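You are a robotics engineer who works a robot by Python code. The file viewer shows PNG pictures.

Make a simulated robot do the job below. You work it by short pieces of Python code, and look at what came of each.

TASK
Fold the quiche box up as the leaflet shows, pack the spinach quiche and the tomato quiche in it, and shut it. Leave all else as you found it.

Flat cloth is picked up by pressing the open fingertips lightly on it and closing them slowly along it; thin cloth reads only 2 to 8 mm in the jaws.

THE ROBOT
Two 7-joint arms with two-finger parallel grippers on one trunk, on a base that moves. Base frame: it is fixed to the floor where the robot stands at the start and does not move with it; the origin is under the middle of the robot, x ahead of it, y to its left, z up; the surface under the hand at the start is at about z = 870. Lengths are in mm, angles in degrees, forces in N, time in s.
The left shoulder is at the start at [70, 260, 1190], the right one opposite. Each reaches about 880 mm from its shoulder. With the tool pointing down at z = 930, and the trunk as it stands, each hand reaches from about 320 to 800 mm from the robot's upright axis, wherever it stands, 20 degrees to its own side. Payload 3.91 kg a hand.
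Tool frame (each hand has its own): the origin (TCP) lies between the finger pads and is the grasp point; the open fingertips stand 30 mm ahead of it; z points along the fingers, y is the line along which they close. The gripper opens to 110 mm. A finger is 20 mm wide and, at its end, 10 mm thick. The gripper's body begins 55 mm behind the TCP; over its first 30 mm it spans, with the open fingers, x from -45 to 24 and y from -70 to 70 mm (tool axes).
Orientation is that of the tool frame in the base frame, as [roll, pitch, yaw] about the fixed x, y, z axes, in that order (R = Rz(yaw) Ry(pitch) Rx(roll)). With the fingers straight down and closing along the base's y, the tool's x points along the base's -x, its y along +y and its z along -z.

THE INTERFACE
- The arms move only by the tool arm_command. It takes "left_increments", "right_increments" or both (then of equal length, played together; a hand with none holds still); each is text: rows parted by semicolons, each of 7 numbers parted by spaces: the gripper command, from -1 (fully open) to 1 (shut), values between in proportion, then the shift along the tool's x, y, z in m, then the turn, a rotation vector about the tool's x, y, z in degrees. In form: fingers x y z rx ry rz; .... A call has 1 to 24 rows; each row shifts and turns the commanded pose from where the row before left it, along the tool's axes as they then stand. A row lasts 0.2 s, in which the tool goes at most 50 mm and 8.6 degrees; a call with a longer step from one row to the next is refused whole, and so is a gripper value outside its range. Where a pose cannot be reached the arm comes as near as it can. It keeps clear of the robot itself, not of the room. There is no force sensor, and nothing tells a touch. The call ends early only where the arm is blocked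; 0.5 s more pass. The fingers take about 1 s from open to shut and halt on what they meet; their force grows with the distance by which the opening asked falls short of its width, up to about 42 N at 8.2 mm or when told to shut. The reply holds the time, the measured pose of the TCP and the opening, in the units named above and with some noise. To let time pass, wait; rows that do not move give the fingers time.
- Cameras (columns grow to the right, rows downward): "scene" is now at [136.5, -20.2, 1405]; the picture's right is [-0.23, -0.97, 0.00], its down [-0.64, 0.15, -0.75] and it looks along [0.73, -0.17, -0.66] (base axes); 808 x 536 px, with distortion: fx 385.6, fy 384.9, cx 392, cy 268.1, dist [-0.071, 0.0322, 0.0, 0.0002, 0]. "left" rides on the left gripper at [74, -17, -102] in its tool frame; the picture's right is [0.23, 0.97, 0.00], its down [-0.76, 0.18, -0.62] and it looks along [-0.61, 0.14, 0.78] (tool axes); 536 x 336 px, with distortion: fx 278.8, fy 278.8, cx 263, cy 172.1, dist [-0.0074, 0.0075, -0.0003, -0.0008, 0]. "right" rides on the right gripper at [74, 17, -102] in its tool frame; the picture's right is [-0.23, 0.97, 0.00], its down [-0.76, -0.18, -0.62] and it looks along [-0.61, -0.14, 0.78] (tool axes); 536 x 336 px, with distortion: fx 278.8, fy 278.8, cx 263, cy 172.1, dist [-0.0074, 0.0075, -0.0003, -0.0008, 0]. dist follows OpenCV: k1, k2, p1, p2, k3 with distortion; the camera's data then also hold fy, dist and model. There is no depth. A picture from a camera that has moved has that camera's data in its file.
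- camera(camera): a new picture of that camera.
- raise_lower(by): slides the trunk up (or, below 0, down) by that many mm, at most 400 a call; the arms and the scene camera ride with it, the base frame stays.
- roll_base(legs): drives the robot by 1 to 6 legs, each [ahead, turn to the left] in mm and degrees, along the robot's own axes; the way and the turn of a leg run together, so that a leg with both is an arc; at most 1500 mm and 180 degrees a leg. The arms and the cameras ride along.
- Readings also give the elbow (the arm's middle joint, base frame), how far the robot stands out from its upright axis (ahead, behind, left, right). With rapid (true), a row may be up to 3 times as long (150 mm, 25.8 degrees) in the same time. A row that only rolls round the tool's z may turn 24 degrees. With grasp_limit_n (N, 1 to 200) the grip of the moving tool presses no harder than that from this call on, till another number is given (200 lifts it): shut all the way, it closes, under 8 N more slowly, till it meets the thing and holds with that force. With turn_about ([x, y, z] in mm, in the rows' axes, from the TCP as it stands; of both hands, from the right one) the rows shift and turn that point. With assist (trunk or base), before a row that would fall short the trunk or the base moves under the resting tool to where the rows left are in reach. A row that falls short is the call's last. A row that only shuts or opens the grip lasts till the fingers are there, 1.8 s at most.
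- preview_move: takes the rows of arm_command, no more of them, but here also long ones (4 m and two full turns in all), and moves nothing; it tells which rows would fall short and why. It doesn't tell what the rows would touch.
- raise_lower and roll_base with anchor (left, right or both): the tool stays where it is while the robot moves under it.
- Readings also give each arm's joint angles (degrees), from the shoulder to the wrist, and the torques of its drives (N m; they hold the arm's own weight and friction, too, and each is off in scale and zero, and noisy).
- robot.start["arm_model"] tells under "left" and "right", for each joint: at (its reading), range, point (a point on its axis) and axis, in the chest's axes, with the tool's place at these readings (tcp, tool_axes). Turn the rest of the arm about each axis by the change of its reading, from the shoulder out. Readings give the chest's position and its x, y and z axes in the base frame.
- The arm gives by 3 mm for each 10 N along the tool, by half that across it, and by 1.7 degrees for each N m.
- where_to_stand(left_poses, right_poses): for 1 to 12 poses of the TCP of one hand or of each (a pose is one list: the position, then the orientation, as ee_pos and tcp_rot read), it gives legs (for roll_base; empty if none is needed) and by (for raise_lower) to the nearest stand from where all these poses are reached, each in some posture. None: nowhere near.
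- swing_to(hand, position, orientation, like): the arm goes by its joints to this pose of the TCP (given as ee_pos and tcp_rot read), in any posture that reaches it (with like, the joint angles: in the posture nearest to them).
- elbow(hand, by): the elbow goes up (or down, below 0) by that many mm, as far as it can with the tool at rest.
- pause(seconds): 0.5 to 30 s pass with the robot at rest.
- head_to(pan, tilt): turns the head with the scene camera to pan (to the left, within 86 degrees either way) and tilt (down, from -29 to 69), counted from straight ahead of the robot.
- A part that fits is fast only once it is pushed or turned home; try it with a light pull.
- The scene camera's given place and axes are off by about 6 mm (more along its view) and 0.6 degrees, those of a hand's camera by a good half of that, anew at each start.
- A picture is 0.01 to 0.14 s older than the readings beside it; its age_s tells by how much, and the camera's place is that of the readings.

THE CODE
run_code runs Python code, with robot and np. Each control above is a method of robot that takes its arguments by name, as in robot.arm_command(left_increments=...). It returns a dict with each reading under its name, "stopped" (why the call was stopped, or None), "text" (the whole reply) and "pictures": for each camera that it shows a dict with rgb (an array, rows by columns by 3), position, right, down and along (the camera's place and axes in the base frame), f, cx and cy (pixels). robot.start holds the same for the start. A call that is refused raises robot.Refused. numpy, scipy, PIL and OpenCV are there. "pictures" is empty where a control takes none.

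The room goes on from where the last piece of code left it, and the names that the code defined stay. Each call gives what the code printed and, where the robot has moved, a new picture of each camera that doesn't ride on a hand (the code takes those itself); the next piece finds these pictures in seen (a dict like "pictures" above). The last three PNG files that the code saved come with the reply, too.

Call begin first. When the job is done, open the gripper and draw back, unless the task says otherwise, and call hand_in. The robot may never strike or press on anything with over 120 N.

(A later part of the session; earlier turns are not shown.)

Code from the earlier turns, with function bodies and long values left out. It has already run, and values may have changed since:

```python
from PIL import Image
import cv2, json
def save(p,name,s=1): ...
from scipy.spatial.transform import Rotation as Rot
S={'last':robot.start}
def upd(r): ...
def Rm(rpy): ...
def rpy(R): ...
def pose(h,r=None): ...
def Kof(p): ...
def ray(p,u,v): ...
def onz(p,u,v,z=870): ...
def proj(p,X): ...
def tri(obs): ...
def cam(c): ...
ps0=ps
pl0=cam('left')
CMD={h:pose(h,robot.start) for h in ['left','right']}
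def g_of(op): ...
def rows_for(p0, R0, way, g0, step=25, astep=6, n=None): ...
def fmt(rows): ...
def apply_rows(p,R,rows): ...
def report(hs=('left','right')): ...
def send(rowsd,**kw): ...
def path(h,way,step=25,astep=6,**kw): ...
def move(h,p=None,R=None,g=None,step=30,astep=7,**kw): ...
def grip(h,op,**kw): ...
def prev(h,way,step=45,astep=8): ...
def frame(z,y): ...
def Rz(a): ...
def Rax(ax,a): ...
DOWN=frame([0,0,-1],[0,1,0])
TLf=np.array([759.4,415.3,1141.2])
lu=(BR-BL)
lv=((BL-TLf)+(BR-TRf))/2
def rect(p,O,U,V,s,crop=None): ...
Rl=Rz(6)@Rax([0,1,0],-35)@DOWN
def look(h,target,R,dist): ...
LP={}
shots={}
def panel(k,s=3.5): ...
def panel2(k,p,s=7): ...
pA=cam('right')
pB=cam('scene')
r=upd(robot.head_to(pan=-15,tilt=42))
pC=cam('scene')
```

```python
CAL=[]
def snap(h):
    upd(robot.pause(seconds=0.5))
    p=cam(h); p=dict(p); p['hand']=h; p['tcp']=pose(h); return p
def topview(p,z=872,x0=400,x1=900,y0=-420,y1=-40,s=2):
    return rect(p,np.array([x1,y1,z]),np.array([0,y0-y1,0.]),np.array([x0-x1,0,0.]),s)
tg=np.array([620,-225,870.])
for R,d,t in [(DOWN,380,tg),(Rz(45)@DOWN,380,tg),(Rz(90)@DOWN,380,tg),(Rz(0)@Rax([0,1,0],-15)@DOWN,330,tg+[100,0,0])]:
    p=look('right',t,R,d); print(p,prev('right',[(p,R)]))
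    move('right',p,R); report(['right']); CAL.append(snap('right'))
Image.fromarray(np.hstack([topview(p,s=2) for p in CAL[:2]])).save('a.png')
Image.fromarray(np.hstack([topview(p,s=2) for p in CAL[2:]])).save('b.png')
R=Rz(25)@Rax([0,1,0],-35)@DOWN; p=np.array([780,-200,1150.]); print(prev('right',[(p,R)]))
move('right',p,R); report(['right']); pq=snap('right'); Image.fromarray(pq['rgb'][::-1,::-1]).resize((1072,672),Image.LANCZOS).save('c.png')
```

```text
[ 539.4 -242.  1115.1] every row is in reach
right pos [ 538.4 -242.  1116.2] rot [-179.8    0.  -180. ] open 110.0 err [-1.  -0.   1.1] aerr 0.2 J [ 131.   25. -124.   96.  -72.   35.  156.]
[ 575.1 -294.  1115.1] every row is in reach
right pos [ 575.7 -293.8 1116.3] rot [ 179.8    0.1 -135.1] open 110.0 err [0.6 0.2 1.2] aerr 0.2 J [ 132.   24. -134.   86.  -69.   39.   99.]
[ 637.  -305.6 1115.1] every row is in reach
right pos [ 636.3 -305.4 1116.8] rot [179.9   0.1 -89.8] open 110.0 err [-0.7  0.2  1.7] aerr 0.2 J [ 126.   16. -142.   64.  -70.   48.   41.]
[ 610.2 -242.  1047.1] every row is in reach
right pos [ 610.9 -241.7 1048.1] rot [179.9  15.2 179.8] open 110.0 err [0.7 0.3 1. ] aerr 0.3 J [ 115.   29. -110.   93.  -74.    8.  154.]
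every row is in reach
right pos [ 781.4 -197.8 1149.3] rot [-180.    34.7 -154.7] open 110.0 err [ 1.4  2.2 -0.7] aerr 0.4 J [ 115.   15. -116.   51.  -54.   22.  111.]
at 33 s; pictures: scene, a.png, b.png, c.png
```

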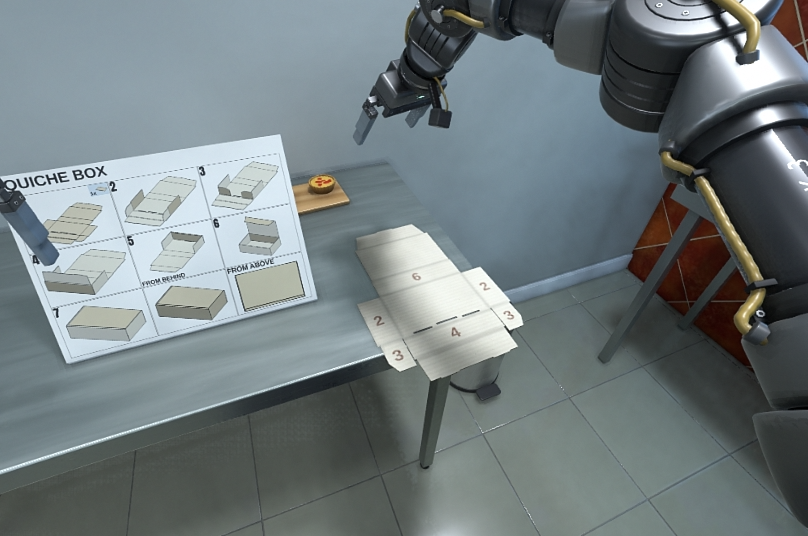

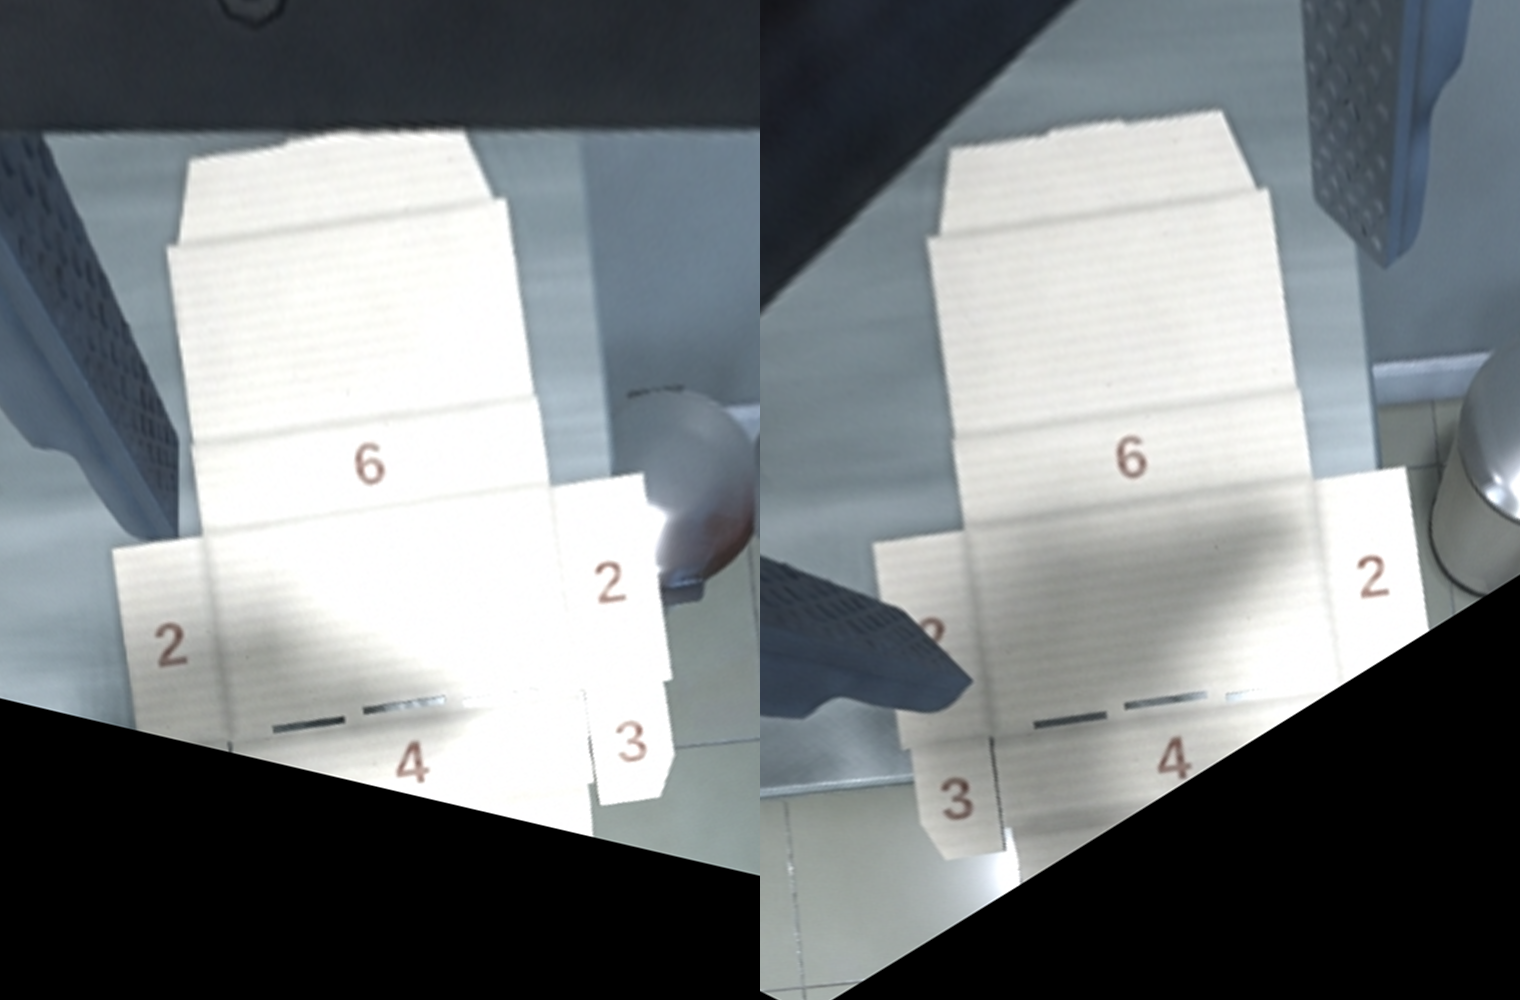

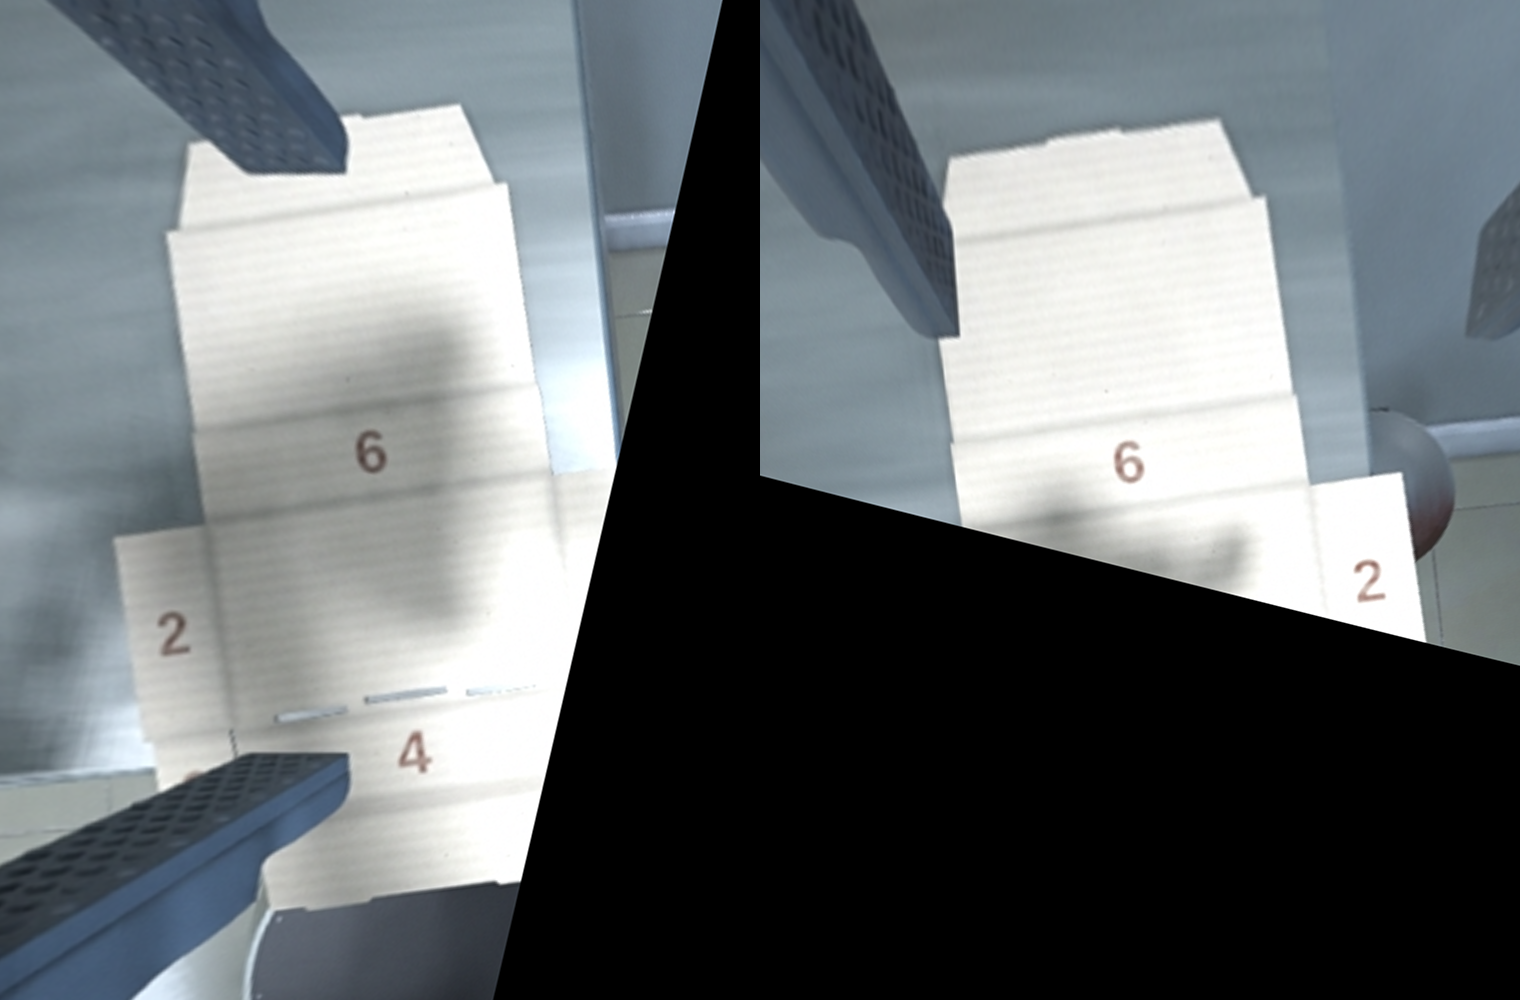

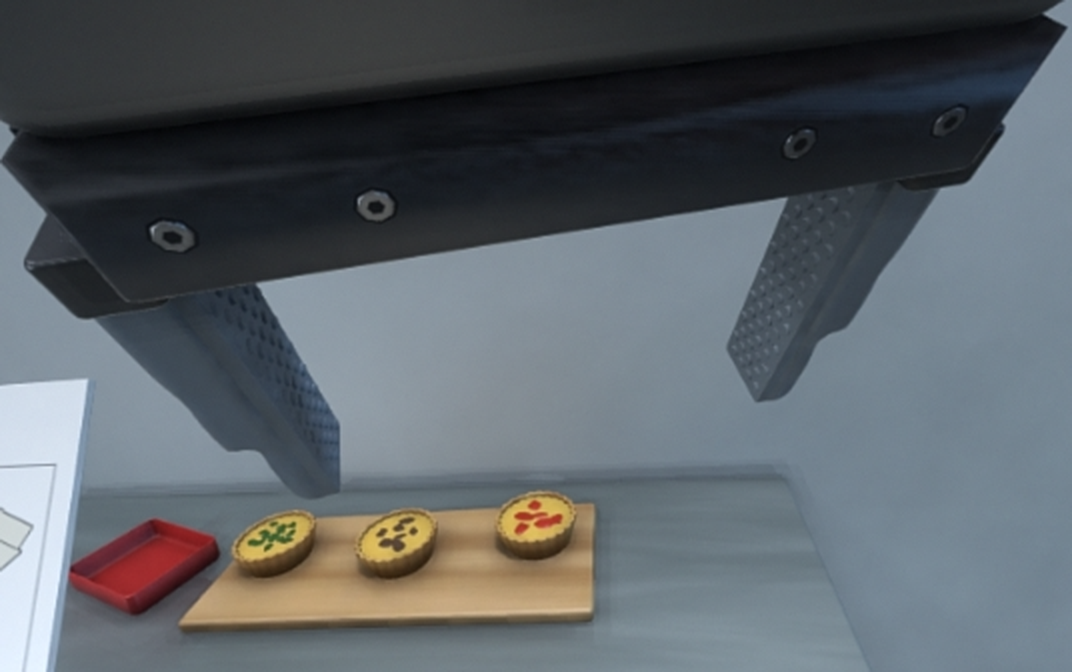

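```python
move('right',[480,-250,1100],DOWN); move('left',[480,250,1100],DOWN); report()
upd(robot.head_to(pan=-80,tilt=50)); p1=cam('scene'); save(p1,'a.png',1.3)
upd(robot.head_to(pan=-10,tilt=68)); p2=cam('scene'); save(p2,'b.png',1.3)
upd(robot.head_to(pan=-15,tilt=42))
print(onz(pC,1342/2,398/2,850), onz(pC,1208/2,722/2,0), onz(pC,850/2,935/2,0), onz(pC,955/2,770/2,0), onz(pC,1260/2,535/2,0),onz(pC,1020/2,605/2,0))
print(S['last']['stands out'])
for k,(u,v) in {'spin':(275,538),'mush':(397,537),'tom':(537,516)}.items(): print(k,onz(pq,535-u/2,335-v/2,910))
```

```text
left pos [ 478.5  247.8 1100. ] rot [-179.8   -0.1  179.9] open 110.1 err [-1.5 -2.2  0. ] aerr 0.2 J [ 133.   32. -120.  113.  -71.   30.  166.]
right pos [ 480.1 -250.  1101.9] rot [180.   0. 180.] open 110.0 err [0.1 0.  1.9] aerr 0.0 J [ 132.   33. -118.  112.  -74.   30.  166.]
[  805.5 -1009.6   850. ] [  813.  -1164.7     0. ] [ 603.5 -268.6    0. ] [ 856.7 -580.5    0. ] [ 1299.6 -1712.3     0. ] [1239.7 -929.6    0. ]
[529.0, 284.0, 515.0, 518.0]
spin [985.1 125.1 910. ]
mush [995.9  14.7 910. ]
tom [1031.   -94.4  910. ]
at 42 s; pictures: scene, a.png, b.png
```

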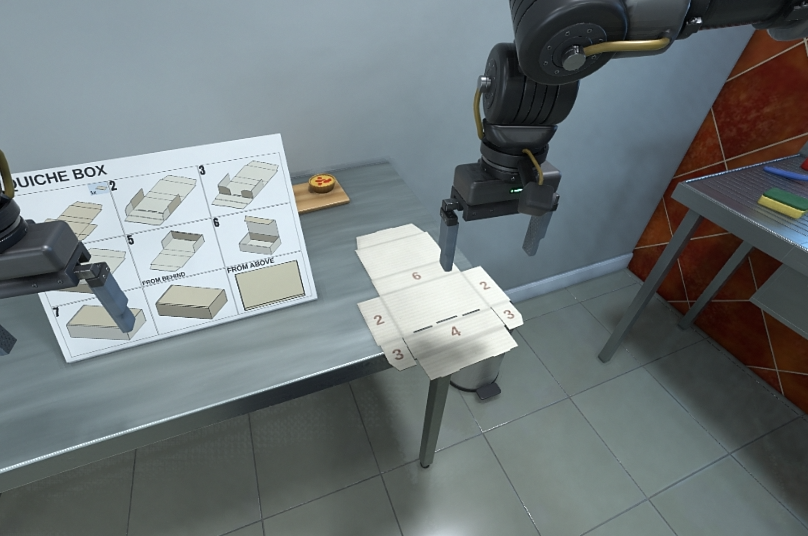

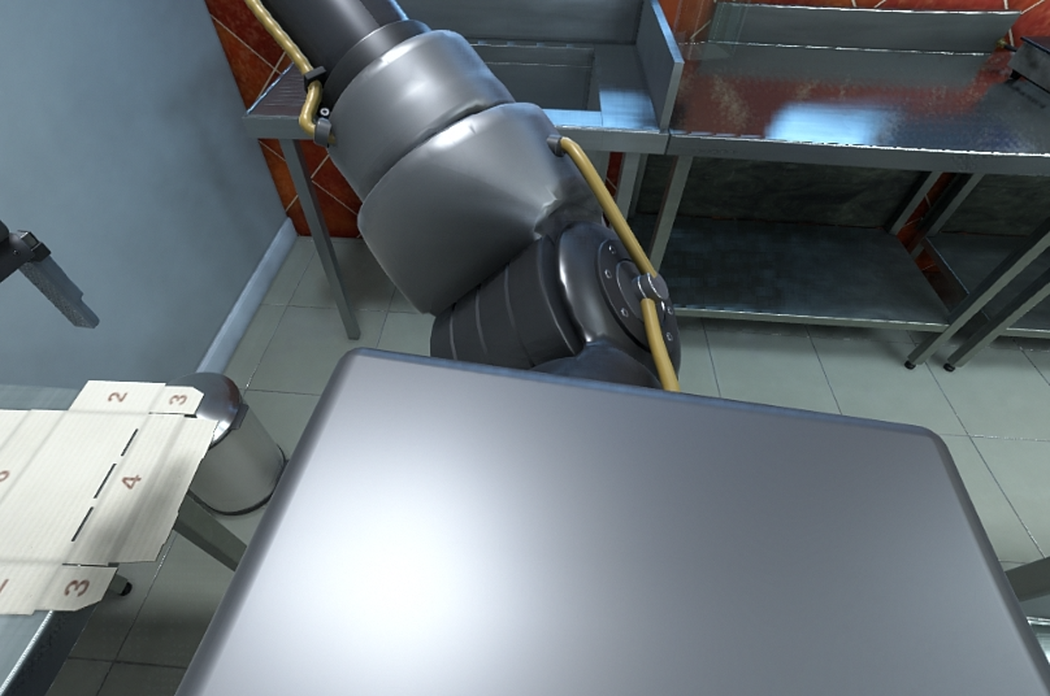

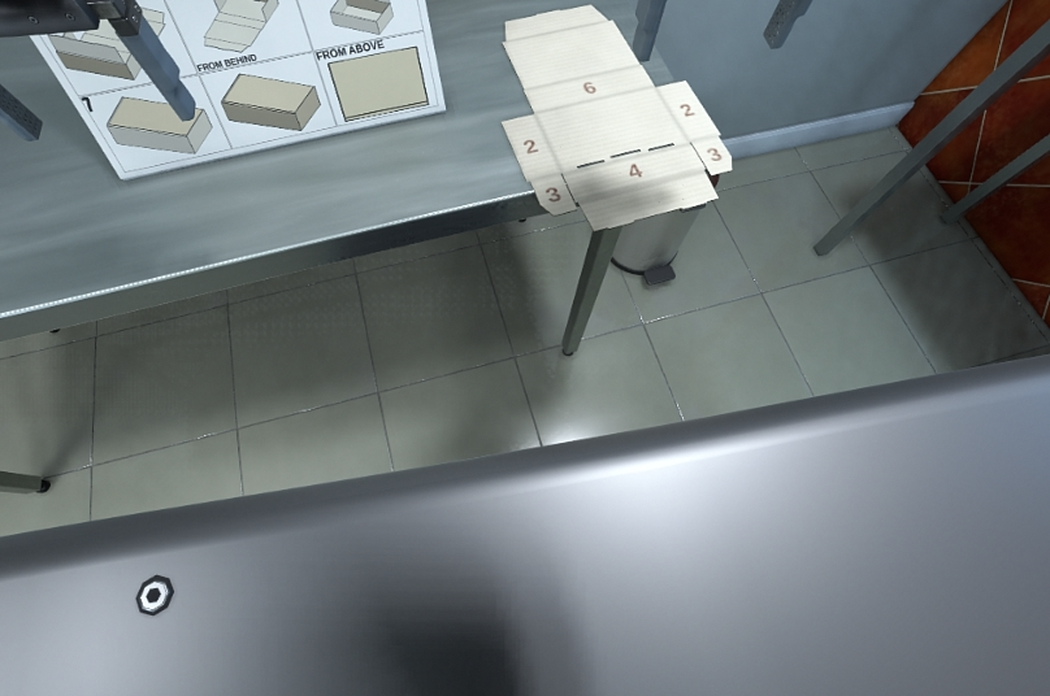

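```python
r=upd(robot.roll_base(legs=[[0,-90],[270,0],[0,97]])); print(r['text'])
for h in CMD: CMD[h]=pose(h)
upd(robot.head_to(pan=0,tilt=48))
AM=robot.start['arm_model']
def fk(h,q,chest=None):
    m=AM[h]; R=np.eye(3); t=np.zeros(3); pts=[];axs=[]
    for i in range(7):
        a=np.array(m['axis'][i]);p=np.array(m['point'][i])
        pts.append(R@p+t);axs.append(R@a)
        Ri=Rot.from_rotvec(a/np.linalg.norm(a)*np.radians(q[i]-m['at'][i])).as_matrix()
        t=R@(p-Ri@p)+t; R=R@Ri
    P=R@np.array(m['tcp'])+t; RR=R@np.array(m['tool_axes']).T
    if chest is None: chest=(np.array(S['last']['chest position']),np.array(S['last']['chest axes']).T)
    c,C=chest
    return c+C@P,C@RR,np.array(pts)@C.T+c,np.array(axs)@C.T
for h in CMD:
    P,RR,_,_=fk(h,S['last'][h+'_joint angles']); print(P-pose(h)[0],np.degrees(Rot.from_matrix(RR@pose(h)[1].T).as_rotvec()))
```

```text
t: 51.9
left_ee_pos: [455.9, 15.5, 1098.0]
left_tcp_rot: [-179.7, -0.1, -175.5]
left_opening: 110.1
left_joint angles: [132.6, 32.1, -120.1, 113.1, -71.1, 30.4, 166.4]
left_joint torques: [17.22, -4.07, 8.35, -3.59, -0.06, 0.05, 0.11]
left_elbow: [288.5, 192.8, 1405.7]
right_ee_pos: [497.3, -480.9, 1101.5]
right_tcp_rot: [180.0, 0.1, -175.4]
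right_opening: 110.0
right_joint angles: [131.3, 32.6, -117.6, 112.4, -73.7, 30.1, 165.7]
right_joint torques: [20.99, -3.96, 8.16, -3.47, -0.18, -0.2, -0.11]
right_elbow: [362.5, -683.0, 1400.3]
trunk travel left (down, up): [-700.0, 240.0]
robot x, y, heading: [-3.0, -273.6, 4.6]
stands out: [529.0, 284.0, 517.0, 517.0]
chest position: [-3.0, -269.4, 1189.9]
chest axes: [[0.9969, 0.0791, -0.0001], [-0.0791, 0.9969, -0.0005], [0.0001, 0.0005, 1.0]]
head pan, tilt: [-15.1, 42.1]
[-0.7  0.2  1.5] [ 0.1  0.1 -0.2]
[0.6 1.1 0.9] [0.  0.1 0. ]
at 53 s; pictures: scene
```

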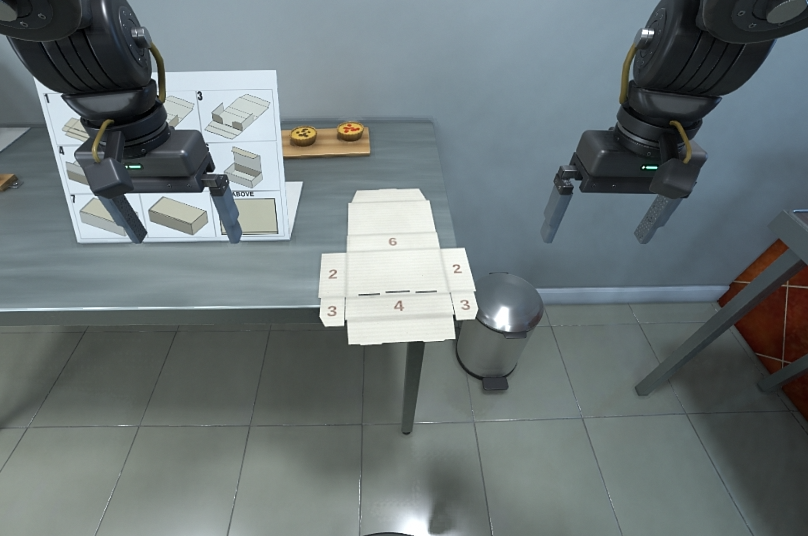

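```python
SC=[]
p=dict(cam('scene')); p['hand']='scene'; SC.append(p)
tg=np.array([570,-228,870.])
D7=Rz(7)@DOWN
for R,d,t in [(D7,320,tg),(Rz(70)@Rax([0,1,0],-15)@DOWN,320,tg),(Rz(110)@Rax([0,1,0],-20)@DOWN,340,tg),(Rz(7)@Rax([0,1,0],-20)@DOWN,330,tg)]:
    p=look('right',t,R,d); tx=prev('right',[(p,R)]); print(p,tx)
    if 'every row' in tx:
        move('right',p,R); report(['right']); CAL.append(snap('right'))
move('right',[500,-480,1100],D7)
for R,d,t in [(D7,330,tg),(Rz(-30)@Rax([0,1,0],-20)@DOWN,330,tg),(Rz(-70)@Rax([0,1,0],-10)@DOWN,320,tg),(Rz(-90)@Rax([0,1,0],0)@DOWN,380,tg+[20,0,0]),(Rz(-20)@DOWN,380,tg+[80,0,0])]:
    p=look('left',t,R,d); tx=prev('left',[(p,R)]); print(p,tx)
    if 'every row' in tx:
        move('left',p,R); report(['left']); CAL.append(snap('left'))
move('left',[470,-30,1100],D7)
allv=CAL+SC
ims=[topview(p,s=1) for p in allv]
while len(ims)%5: ims.append(ims[0]*0)
Image.fromarray(np.vstack([np.hstack(ims[i:i+5]) for i in range(0,len(ims),5)])).save('a.png')
```

```text
[ 516.3 -251.7 1060.3] every row is in reach
right pos [ 515.4 -252.6 1060.8] rot [-179.9   -0.1 -173. ] open 110.0 err [-0.9 -0.9  0.5] aerr 0.1 J [ 116.    2. -104.   87.  -78.   26.  172.]
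[ 550.6 -331.1 1039.3] every row is in reach
right pos [ 549.  -330.  1038.1] rot [-180.    15.2 -110.2] open 110.0 err [-1.6  1.1 -1.2] aerr 0.3 J [ 116.   22. -112.  102.  -58.   17.  109.]
[ 631. -346. 1044.] every row is in reach
right pos [ 629.5 -344.8 1044.6] rot [-179.9   20.3  -70. ] open 110.0 err [-1.5  1.2  0.6] aerr 0.3 J [ 116.   14. -126.   71.  -51.   47.   52.]
[ 448.2 -260.1 1036.8] right hand would fall short: row 1 (row 1: joint 5, 7 at its end (1 is at the shoulder); short by 40.0 mm and 20.0 degrees; another posture of the arm reaches the last pose; with assist the robot looks for a place from which the rows are in reach)
[ 508.2 -218.5 1069.5] left hand would fall short: row 1 (row 1: joint 5, 7 at its end (1 is at the shoulder); short by 154.0 mm and 2.0 degrees; another posture of the arm reaches the last pose; with assist the robot looks for a place from which the rows are in reach)
[ 470.4 -150.9 1036.8] every row is in reach
left pos [ 472.1 -151.6 1037.9] rot [179.9  20.1 150. ] open 110.1 err [ 1.7 -0.7  1.1] aerr 0.1 J [ 122.   18. -112.  122.  -57.    1.  159.]
[ 555.8 -139.2 1047.7] every row is in reach
left pos [ 554.9 -138.3 1046.8] rot [-180.    10.1  110.1] open 110.1 err [-0.9  0.9 -0.9] aerr 0.1 J [ 121.   13. -120.   92.  -55.   28.   98.]
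[ 607.  -147.4 1115.1] every row is in reach
left pos [ 606.1 -148.1 1116.7] rot [-179.9    0.1   89.9] open 110.1 err [-0.9 -0.7  1.6] aerr 0.2 J [ 127.   -6. -136.   64.  -61.   53.   64.]
[ 580.1 -184.5 1115.1] every row is in reach
left pos [ 579.8 -186.3 1115.1] rot [179.8  -0.2 160. ] open 110.1 err [-0.3 -1.8 -0. ] aerr 0.3 J [ 124.   -6. -121.   65.  -74.   45.  133.]
at 79 s; pictures: scene, a.png
```

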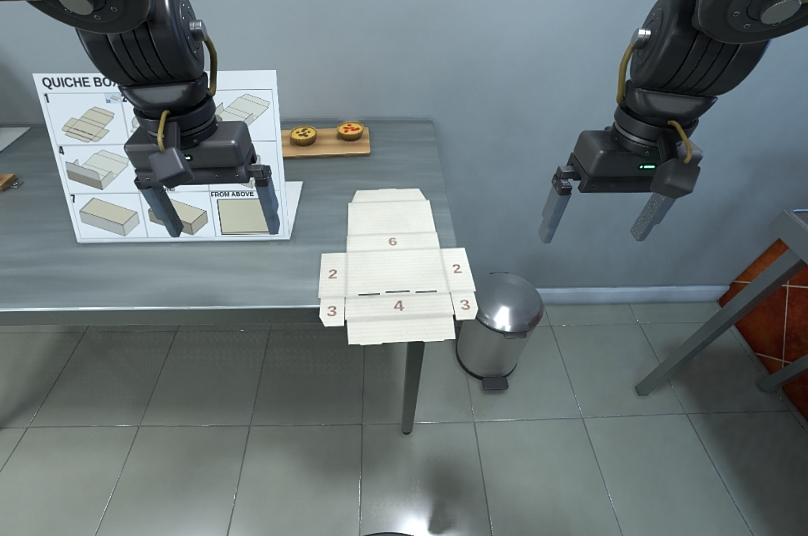

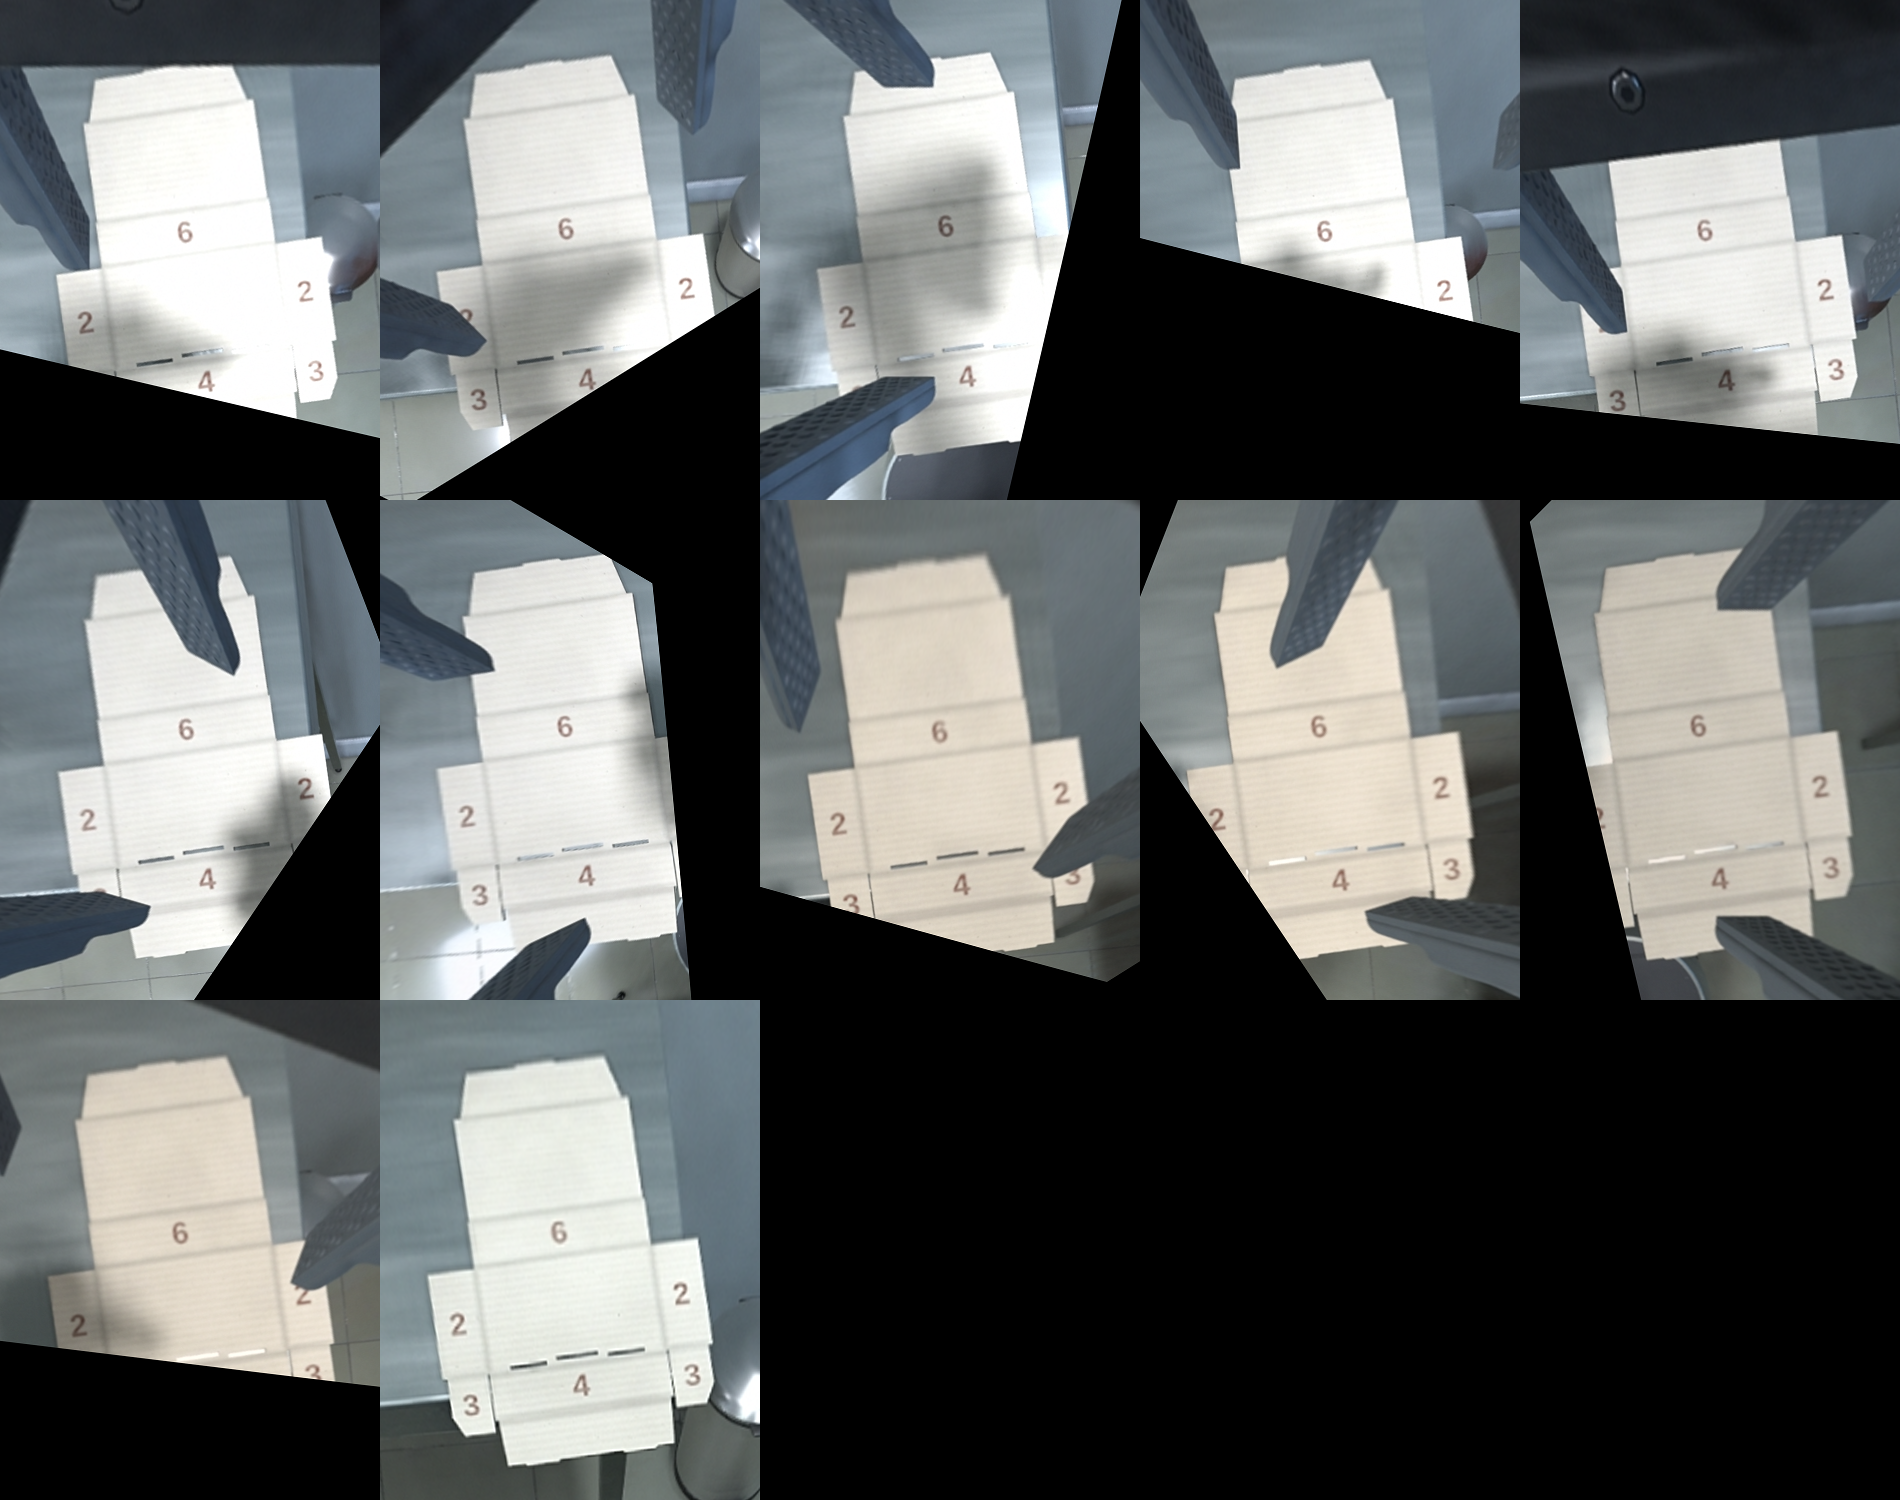

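```python
from scipy.optimize import least_squares
for p,n in [(ps0,0),(pC,0),(pB,0)]:
    p=dict(p);p['hand']='scene';SC.append(p)
allv=CAL+SC
s=3
tv=[topview(p,s=s) for p in allv]
ref=len(CAL)
F={'6':(179,232),'2L':(78,325),'2R':(302,294),'3L':(92,406),'3R':(313,375),'4':(201,386),'tL':(87,75),'tR':(225,56),'lL':(75,120),'lR':(248,97),'sL':(48,276),'sR':(318,239),'iL':(93,270),'iR':(271,245),'fL':(129,465),'fR':(294,442)}
def gray(a): return cv2.GaussianBlur(a[...,1].astype(np.float32),(0,0),1.5)
G=[gray(t) for t in tv]
obs=[]
for k,(a,b) in F.items():
    w=12*s;m=12*s
    T=G[ref][b*s-w:b*s+w,a*s-w:a*s+w]
    for i,g in enumerate(G):
        sub=g[max(0,b*s-w-m):b*s+w+m,max(0,a*s-w-m):a*s+w+m]
        res=cv2.matchTemplate(sub,T,cv2.TM_CCOEFF_NORMED); _,mx,_,loc=cv2.minMaxLoc(res)
        if mx>(0.88 if k[0].isdigit() else 0.95):
            aa=(a*s+loc[0]-m)/s;bb=(b*s+loc[1]-m)/s
            uv=proj(allv[i],[900-bb,-40-aa,872])[0]
            H,W=allv[i]['rgb'].shape[:2]
            if 8<uv[0]<W-8 and 8<uv[1]<H-8: obs.append((i,k,uv))
print(len(obs))
keys=list(F)
def corr(p,c):
    A=np.stack([p['right'],p['down'],p['along']],1); q=dict(p)
    q['position']=np.array(p['position'])+A@c[:3]
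    A2=A@Rot.from_rotvec(np.radians(c[3:6])).as_matrix()
    q['right'],q['down'],q['along']=A2.T
    return q
hs=['left','right','scene']
def unpack(x):
    C={h:x[6*i:6*i+6] for i,h in enumerate(hs)}; z=x[18]
    P={k:np.array([*x[19+2*i:21+2*i],z]) for i,k in enumerate(keys)}
    N=x[19+2*len(keys):].reshape(-1,6); return C,P,N
def resid(x):
    C,P,N=unpack(x); Q=[corr(p,C[p['hand']]+N[i]) for i,p in enumerate(allv)]
    r=[(proj(Q[i],P[k])[0]-uv)/0.4 for i,k,uv in obs]
    pr=[C['left']/[2.5,2.5,3,.35,.35,.35],C['right']/[2.5,2.5,3,.35,.35,.35],C['scene']/[4,4,6,.6,.6,.6],(N/[.7,.7,.7,.1,.1,.1]).ravel()]
    return np.concatenate(r+pr)
x0=np.concatenate([np.zeros(18),[872],np.array([[900-b,-40-a] for a,b in F.values()]).ravel(),np.zeros(6*len(allv))])
sol=least_squares(resid,x0,loss='soft_l1',max_nfev=25)
C,P,N=unpack(sol.x); np.set_printoptions(precision=2)
print(C);print(P); print(np.median(np.abs(resid(sol.x)[:2*len(obs)]))*.4)
cov=np.linalg.inv(sol.jac.T@sol.jac); print(np.sqrt(np.diag(cov))[:21])
for h,p in [('left',CAL[-1]),('right',CAL[0])]:
    t,R=p['tcp']; pts=[t+R@np.array([x,y,30]) for y in(-55,55) for x in (10,-10)]
    print(h,proj(p,pts).ravel()*2,proj(corr(p,C[h]),pts).ravel()*2)
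```

```text
148
{'left': array([-1.25,  0.93,  7.32, -0.08, -0.18, -0.22]), 'right': array([ 0.4 ,  0.43, -1.62, -0.24,  0.29,  0.13]), 'scene': array([-2.24, -4.6 ,  8.73, -0.17,  0.53, -0.24])}
{'6': array([ 671.53, -222.85,  871.76]), '2L': array([ 579.05, -122.72,  871.76]), '2R': array([ 611.11, -344.85,  871.76]), '3L': array([ 499.05, -136.14,  871.76]), '3R': array([ 530.83, -355.42,  871.76]), '4': array([ 519.21, -244.08,  871.76]), 'tL': array([ 825.52, -132.64,  871.76]), 'tR': array([ 845.81, -269.14,  871.76]), 'lL': array([ 781.6 , -120.88,  871.76]), 'lR': array([ 805.63, -291.58,  871.76]), 'sL': array([627.4 , -93.15, 871.76]), 'sR': array([ 665.61, -360.87,  871.76]), 'iL': array([ 633.65, -138.18,  871.76]), 'iR': array([ 659.31, -314.08,  871.76]), 'fL': array([ 440.52, -172.69,  871.76]), 'fR': array([ 464.02, -336.44,  871.76])}
0.05937832136345378
[1.02 1.37 1.36 0.11 0.15 0.12 0.85 1.29 1.3  0.1  0.14 0.11 1.67 1.94
 2.02 0.12 0.14 0.12 1.65 0.57 0.55]
left [319.11 188.7  318.85 258.08 730.13 276.16 699.79 332.46] [315.45 174.49 315.46 248.49 747.51 269.16 714.28 328.56]
right [314.24 268.57 345.82 326.73 734.19 177.96 734.4  249.7 ] [311.54 265.72 343.08 323.46 726.81 175.45 727.4  246.4 ]
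at 79 s; pictures: none, as the robot has not moved
```

```python
tipobs={'left':(CAL[-1],[(308,208),(735.5,297)]),'right':(CAL[0],[(331.5,295.5),(733.5,213)])}
def resid2(x):
    C,P,N=unpack(x); r=[resid(x)]
    for h,(p,uvs) in tipobs.items():
        t,R=p['tcp']; q=corr(p,C[h])
        for y,uv in zip((-55,55),uvs):
            m=proj(q,[t+R@np.array([xx,y,30]) for xx in (9,-9)]).mean(0)
            r.append((m-(np.array(uv)-.5)/2)/0.8)
    return np.concatenate(r)
sol=least_squares(resid2,sol.x,loss='soft_l1',max_nfev=25)
CC,P,N=unpack(sol.x); print(CC,P['6'],resid2(sol.x)[-8:])
Q=[corr(p,CC[p['hand']]+N[i]) for i,p in enumerate(allv)]
def cam(c):
    p=dict(robot.camera(camera=c)['pictures'][c]); return corr(p,CC[c])
ang=np.degrees(np.arctan2(*(P['sR']-P['sL'])[[0,1]]*[1,-1])); print(ang,np.degrees(np.arctan2(*((P['lL']+P['lR'])-(P['fL']+P['fR']))[[1,0]])))
ZB=P['6'][2]
mid=(P['iL']+P['iR'])/2
RB=Rz(ang); OB=mid-RB@[52,0,0]; print(OB)
def bview(p,u0=-170,u1=270,v0=-150,v1=150,s=3,w=0):
    return rect(p,OB+RB@[u1,v1,w],RB@[0,v0-v1,0],RB@[u0-u1,0,0],s)
def gridon(im,u0,u1,v0,v1,s,st=20):
    im=im.copy()
    for u in range(int(np.ceil(u0/st))*st,u1,st):
        y=int(round((u1-u)*s)); cv2.line(im,(0,y),(12,y),(255,0,0),1); cv2.putText(im,str(u),(14,y+4),0,.4,(255,0,0),1)
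    for v in range(int(np.ceil(v0/st))*st,v1,st):
        x=int(round((v1-v)*s)); cv2.line(im,(x,0),(x,12),(255,0,0),1); cv2.putText(im,str(v),(x-10,24),0,.4,(255,0,0),1)
    return im
Image.fromarray(gridon(bview(Q[len(CAL)]),-170,270,-150,150,3)).save('a.png')
Image.fromarray(gridon(bview(Q[6],-170,70,-150,150,5),-170,70,-150,150,5)).save('b.png')
```

```text
{'left': array([-1.01,  1.47,  9.34, -0.05, -0.22, -0.23]), 'right': array([-0.74,  0.07, -0.59, -0.24,  0.34,  0.15]), 'scene': array([-1.6 , -5.29, 10.69, -0.23,  0.54, -0.23])} [ 671.91 -223.42  871.55] [ 2.64  0.27 -1.24  0.21 -0.86  0.51 -0.34 -0.57]
8.107382000402254 8.066150995034464
[ 595.42 -234.01  871.55]
at 79 s; pictures: a.png, b.png
```

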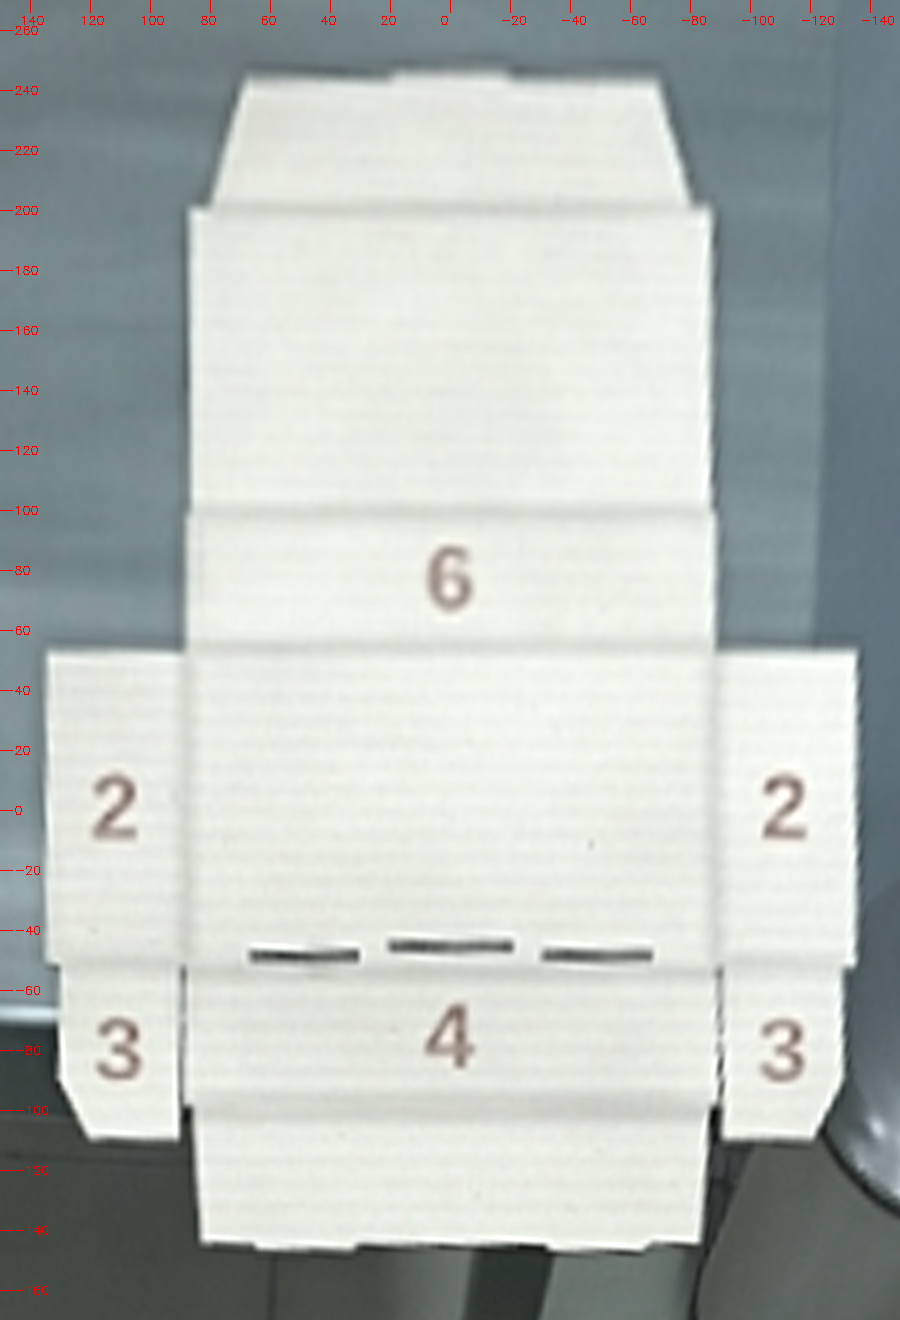

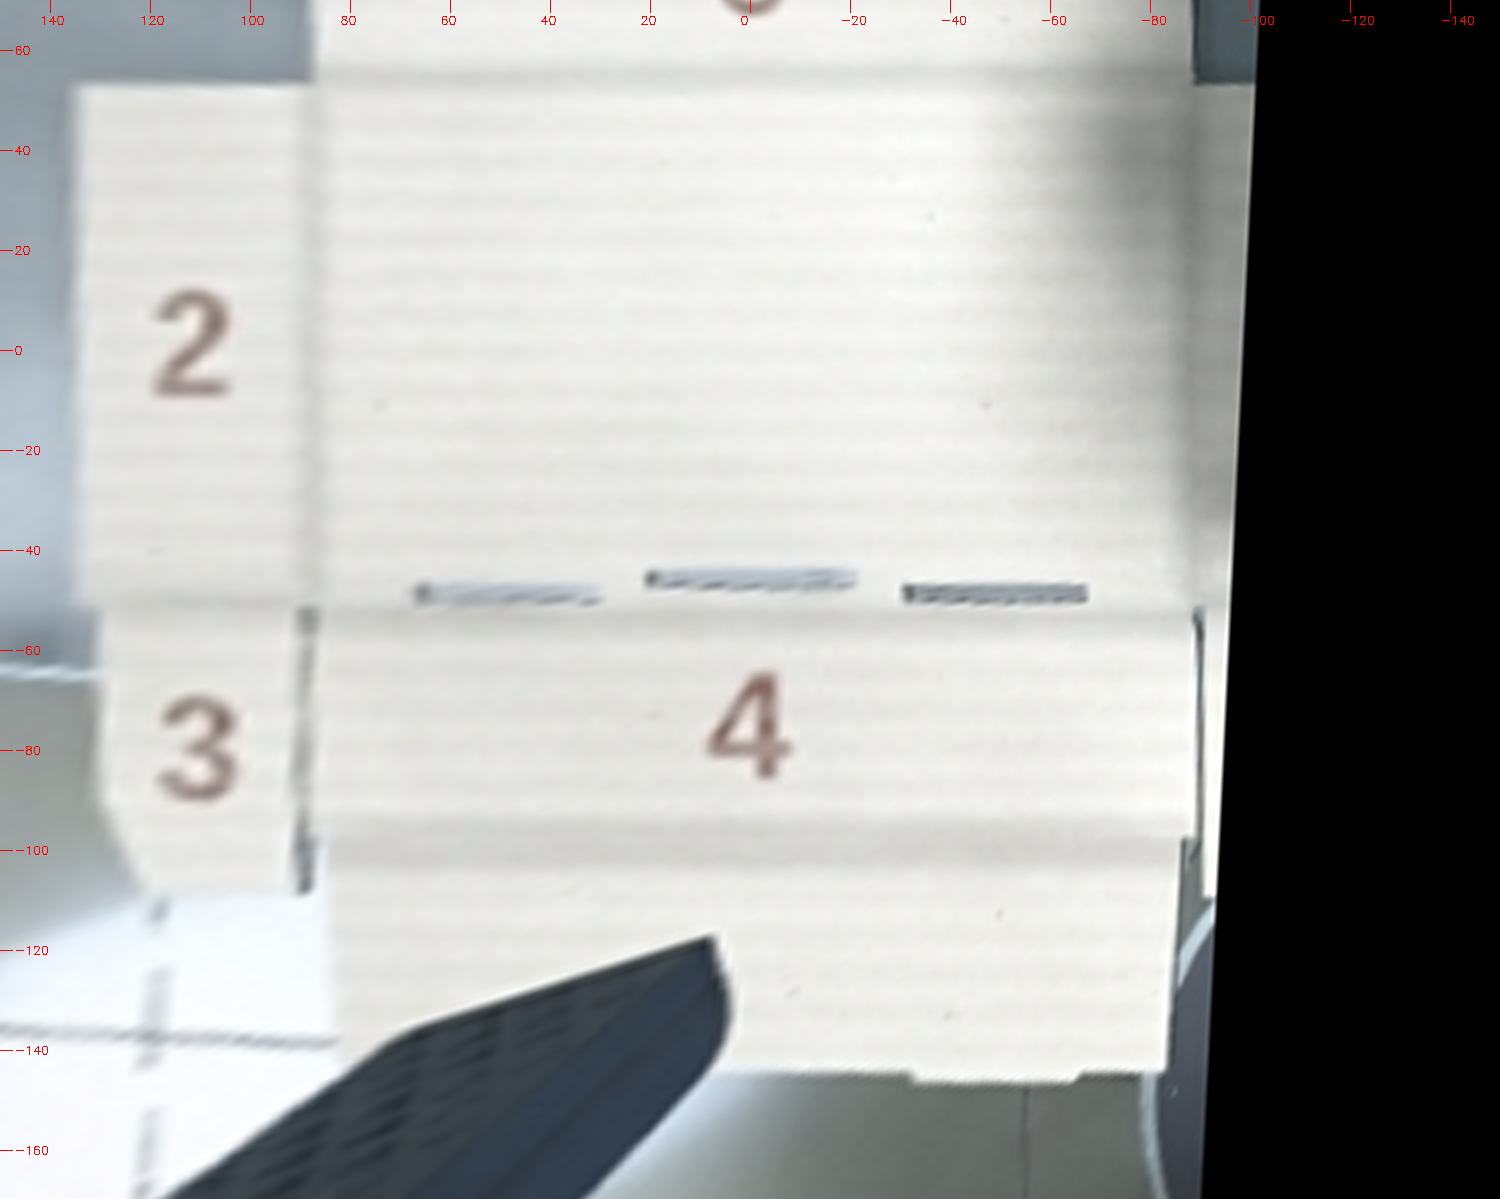

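```python
OB=OB+RB@[0.5,-0.4,0]
BOX={'O':OB.copy(),'a':ang}
def B2W(p): return BOX['O']+np.array(p,float)@Rz(BOX['a']).T
def W2B(p): return (np.array(p,float)-BOX['O'])@Rz(BOX['a'])
def BR_(R): return Rz(BOX['a'])@R
ANG=dict(sl=0,sr=0,el=0,er=0,f=0,s1=0,s2=0,b=0,l=0,t=0)
def hinge(P,pt,ax,a): 
    pt=np.array(pt,float); return (np.array(P,float)-pt)@Rax(ax,a).T+pt
def panels(A=None):
    A={**ANG,**(A or {})}; z=lambda L:np.array([[a,b,0.] for a,b in L]); out={}
    out['base']=z([(-54,88.7),(54,88.7),(54,-88.7),(-54,-88.7)])
    for n,sg in (('l',1),('r',-1)):
        side=z([(-52,88.7*sg),(52.5,88.7*sg),(52.5,135*sg),(-52,135*sg)])
        ear=z([(-52,91.3*sg),(-52,130.7*sg),(-91,130.7*sg),(-109.7,121*sg),(-109.7,91.3*sg)])
        ear=hinge(ear,(-52,0,0),(0,1,0),A['e'+n])
        out['side'+n]=hinge(side,(0,88.7*sg,0),(sg,0,0),A['s'+n]); out['ear'+n]=hinge(ear,(0,88.7*sg,0),(sg,0,0),A['s'+n])
    inner=z([(-102,86),(-145,83),(-145,65),(-147,65),(-147,32),(-145,32),(-145,-32),(-147,-32),(-147,-65),(-145,-65),(-145,-83),(-102,-86)])
    f2=lambda P:hinge(P,(-102,0,0),(0,1,0),A['s2']); f1=lambda P:hinge(P,(-98,0,0),(0,1,0),A['s1']); f0=lambda P:hinge(P,(-54,0,0),(0,1,0),A['f'])
    out['inner']=f0(f1(f2(inner))); out['front']=f0(z([(-54,88),(-98,88),(-98,-88),(-54,-88)]))
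    g2=lambda P:hinge(P,(200,0,0),(0,-1,0),A['t']); g1=lambda P:hinge(P,(99,0,0),(0,-1,0),A['l']); g0=lambda P:hinge(P,(54,0,0),(0,-1,0),A['b'])
    out['back']=g0(z([(54,88.5),(99,88.5),(99,-88.5),(54,-88.5)])); out['lid']=g0(g1(z([(99,87),(200,87),(200,-87),(99,-87)])))
    out['tuck']=g0(g1(g2(z([(200,80),(244,68.5),(244,19),(246,19),(246,-19),(244,-19),(244,-68.5),(200,-80)]))))
    return out
def view(p,A=None,s=3,center=None,half=(130,100),over=True,flip=False,names=None):
    im=np.array(Image.fromarray(p['rgb']).resize((p['rgb'].shape[1]*s,p['rgb'].shape[0]*s),Image.LANCZOS))
    if over:
        for k,Pn in panels(A).items():
            if names and k not in names: continue
            W=B2W(Pn); 
            for a,b in zip(W,np.roll(W,-1,0)):
                L=np.linspace(a,b,6); 
                dd=(L-p['position']); ok=(dd@p['along'])/np.linalg.norm(dd,axis=1)>0.45
                if ok.sum()<2: continue
                uv=(proj(p,L[ok])+.5)*s-.5
                cv2.polylines(im,[np.round(uv*16).astype(np.int32)],False,(255,0,0),1,cv2.LINE_AA,4)
    if center is not None:
        c=proj(p,B2W(center))[0]; x0=int(np.clip(c[0]-half[0],0,p['rgb'].shape[1]-2*half[0]));y0=int(np.clip(c[1]-half[1],0,p['rgb'].shape[0]-2*half[1]))
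        im=im[y0*s:(y0+2*half[1])*s,x0*s:(x0+2*half[0])*s]; print('crop origin',x0,y0,'scale',s)
    if flip: im=im[::-1,::-1]
    return im
def sv(im,n): Image.fromarray(np.ascontiguousarray(im)).save(n)
def TR(yaw,lean,side=0):  # box-frame tool rotation: lean>0 points the tool away from the camera side
    return Rz(yaw)@Rax([0,1,0],-lean)@Rax([1,0,0],side)@DOWN
def tipp(pb,Rb,off=(0,0,30)):
    R=BR_(Rb); return B2W(pb)-R@np.array(off,float),R
def avgpose(h,n=4):
    ps=[];ts=[]
    for i in range(n):
        r=upd(robot.pause(seconds=0.5)); ps.append(r[h+'_ee_pos']); ts.append(r[h+'_joint torques'])
    return np.mean(ps,0),np.mean(ts,0)
HL=TR(-90,20); HR=TR(90,20); PR=TR(90,45); PL=TR(-90,45)
print(prev('left',[tipp([5,10,60],HL,(10,0,30)),tipp([5,10,0],HL,(10,0,30)),tipp([-33,0,0],HL,(10,0,30)),tipp([-90,110,60],PL),tipp([-90,115,-20],PL),tipp([-90,60,30],PL)]))
print(prev('right',[tipp([-30,-160,60],PR),tipp([-30,-140,-20],PR),tipp([-30,-80,30],PR),tipp([-30,-10,0],HR)]))
move('left',*tipp([10,10,40],HL,(10,0,30)),g=g_of(35)); report()
sv(view(cam('scene'),center=(30,0,0),half=(160,120),s=4),'a.png')
```

```text
every row is in reach
every row is in reach
left pos [ 603.3 -223.1  944.7] rot [179.9  19.9  98. ] open 34.7 err [-1.04 -0.93  1.54] aerr 0.2 J [ 107.    3. -125.   76.  -39.   27.   86.]
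right pos [ 497.4 -480.9 1100.4] rot [ 179.8    0.2 -173. ] open 110.0 err [-2.6 -0.9  0.4] aerr 0.3 J [ 131.   32. -118.  112.  -73.   30.  163.]
crop origin 233 138 scale 4
at 82 s; pictures: scene, a.png
```

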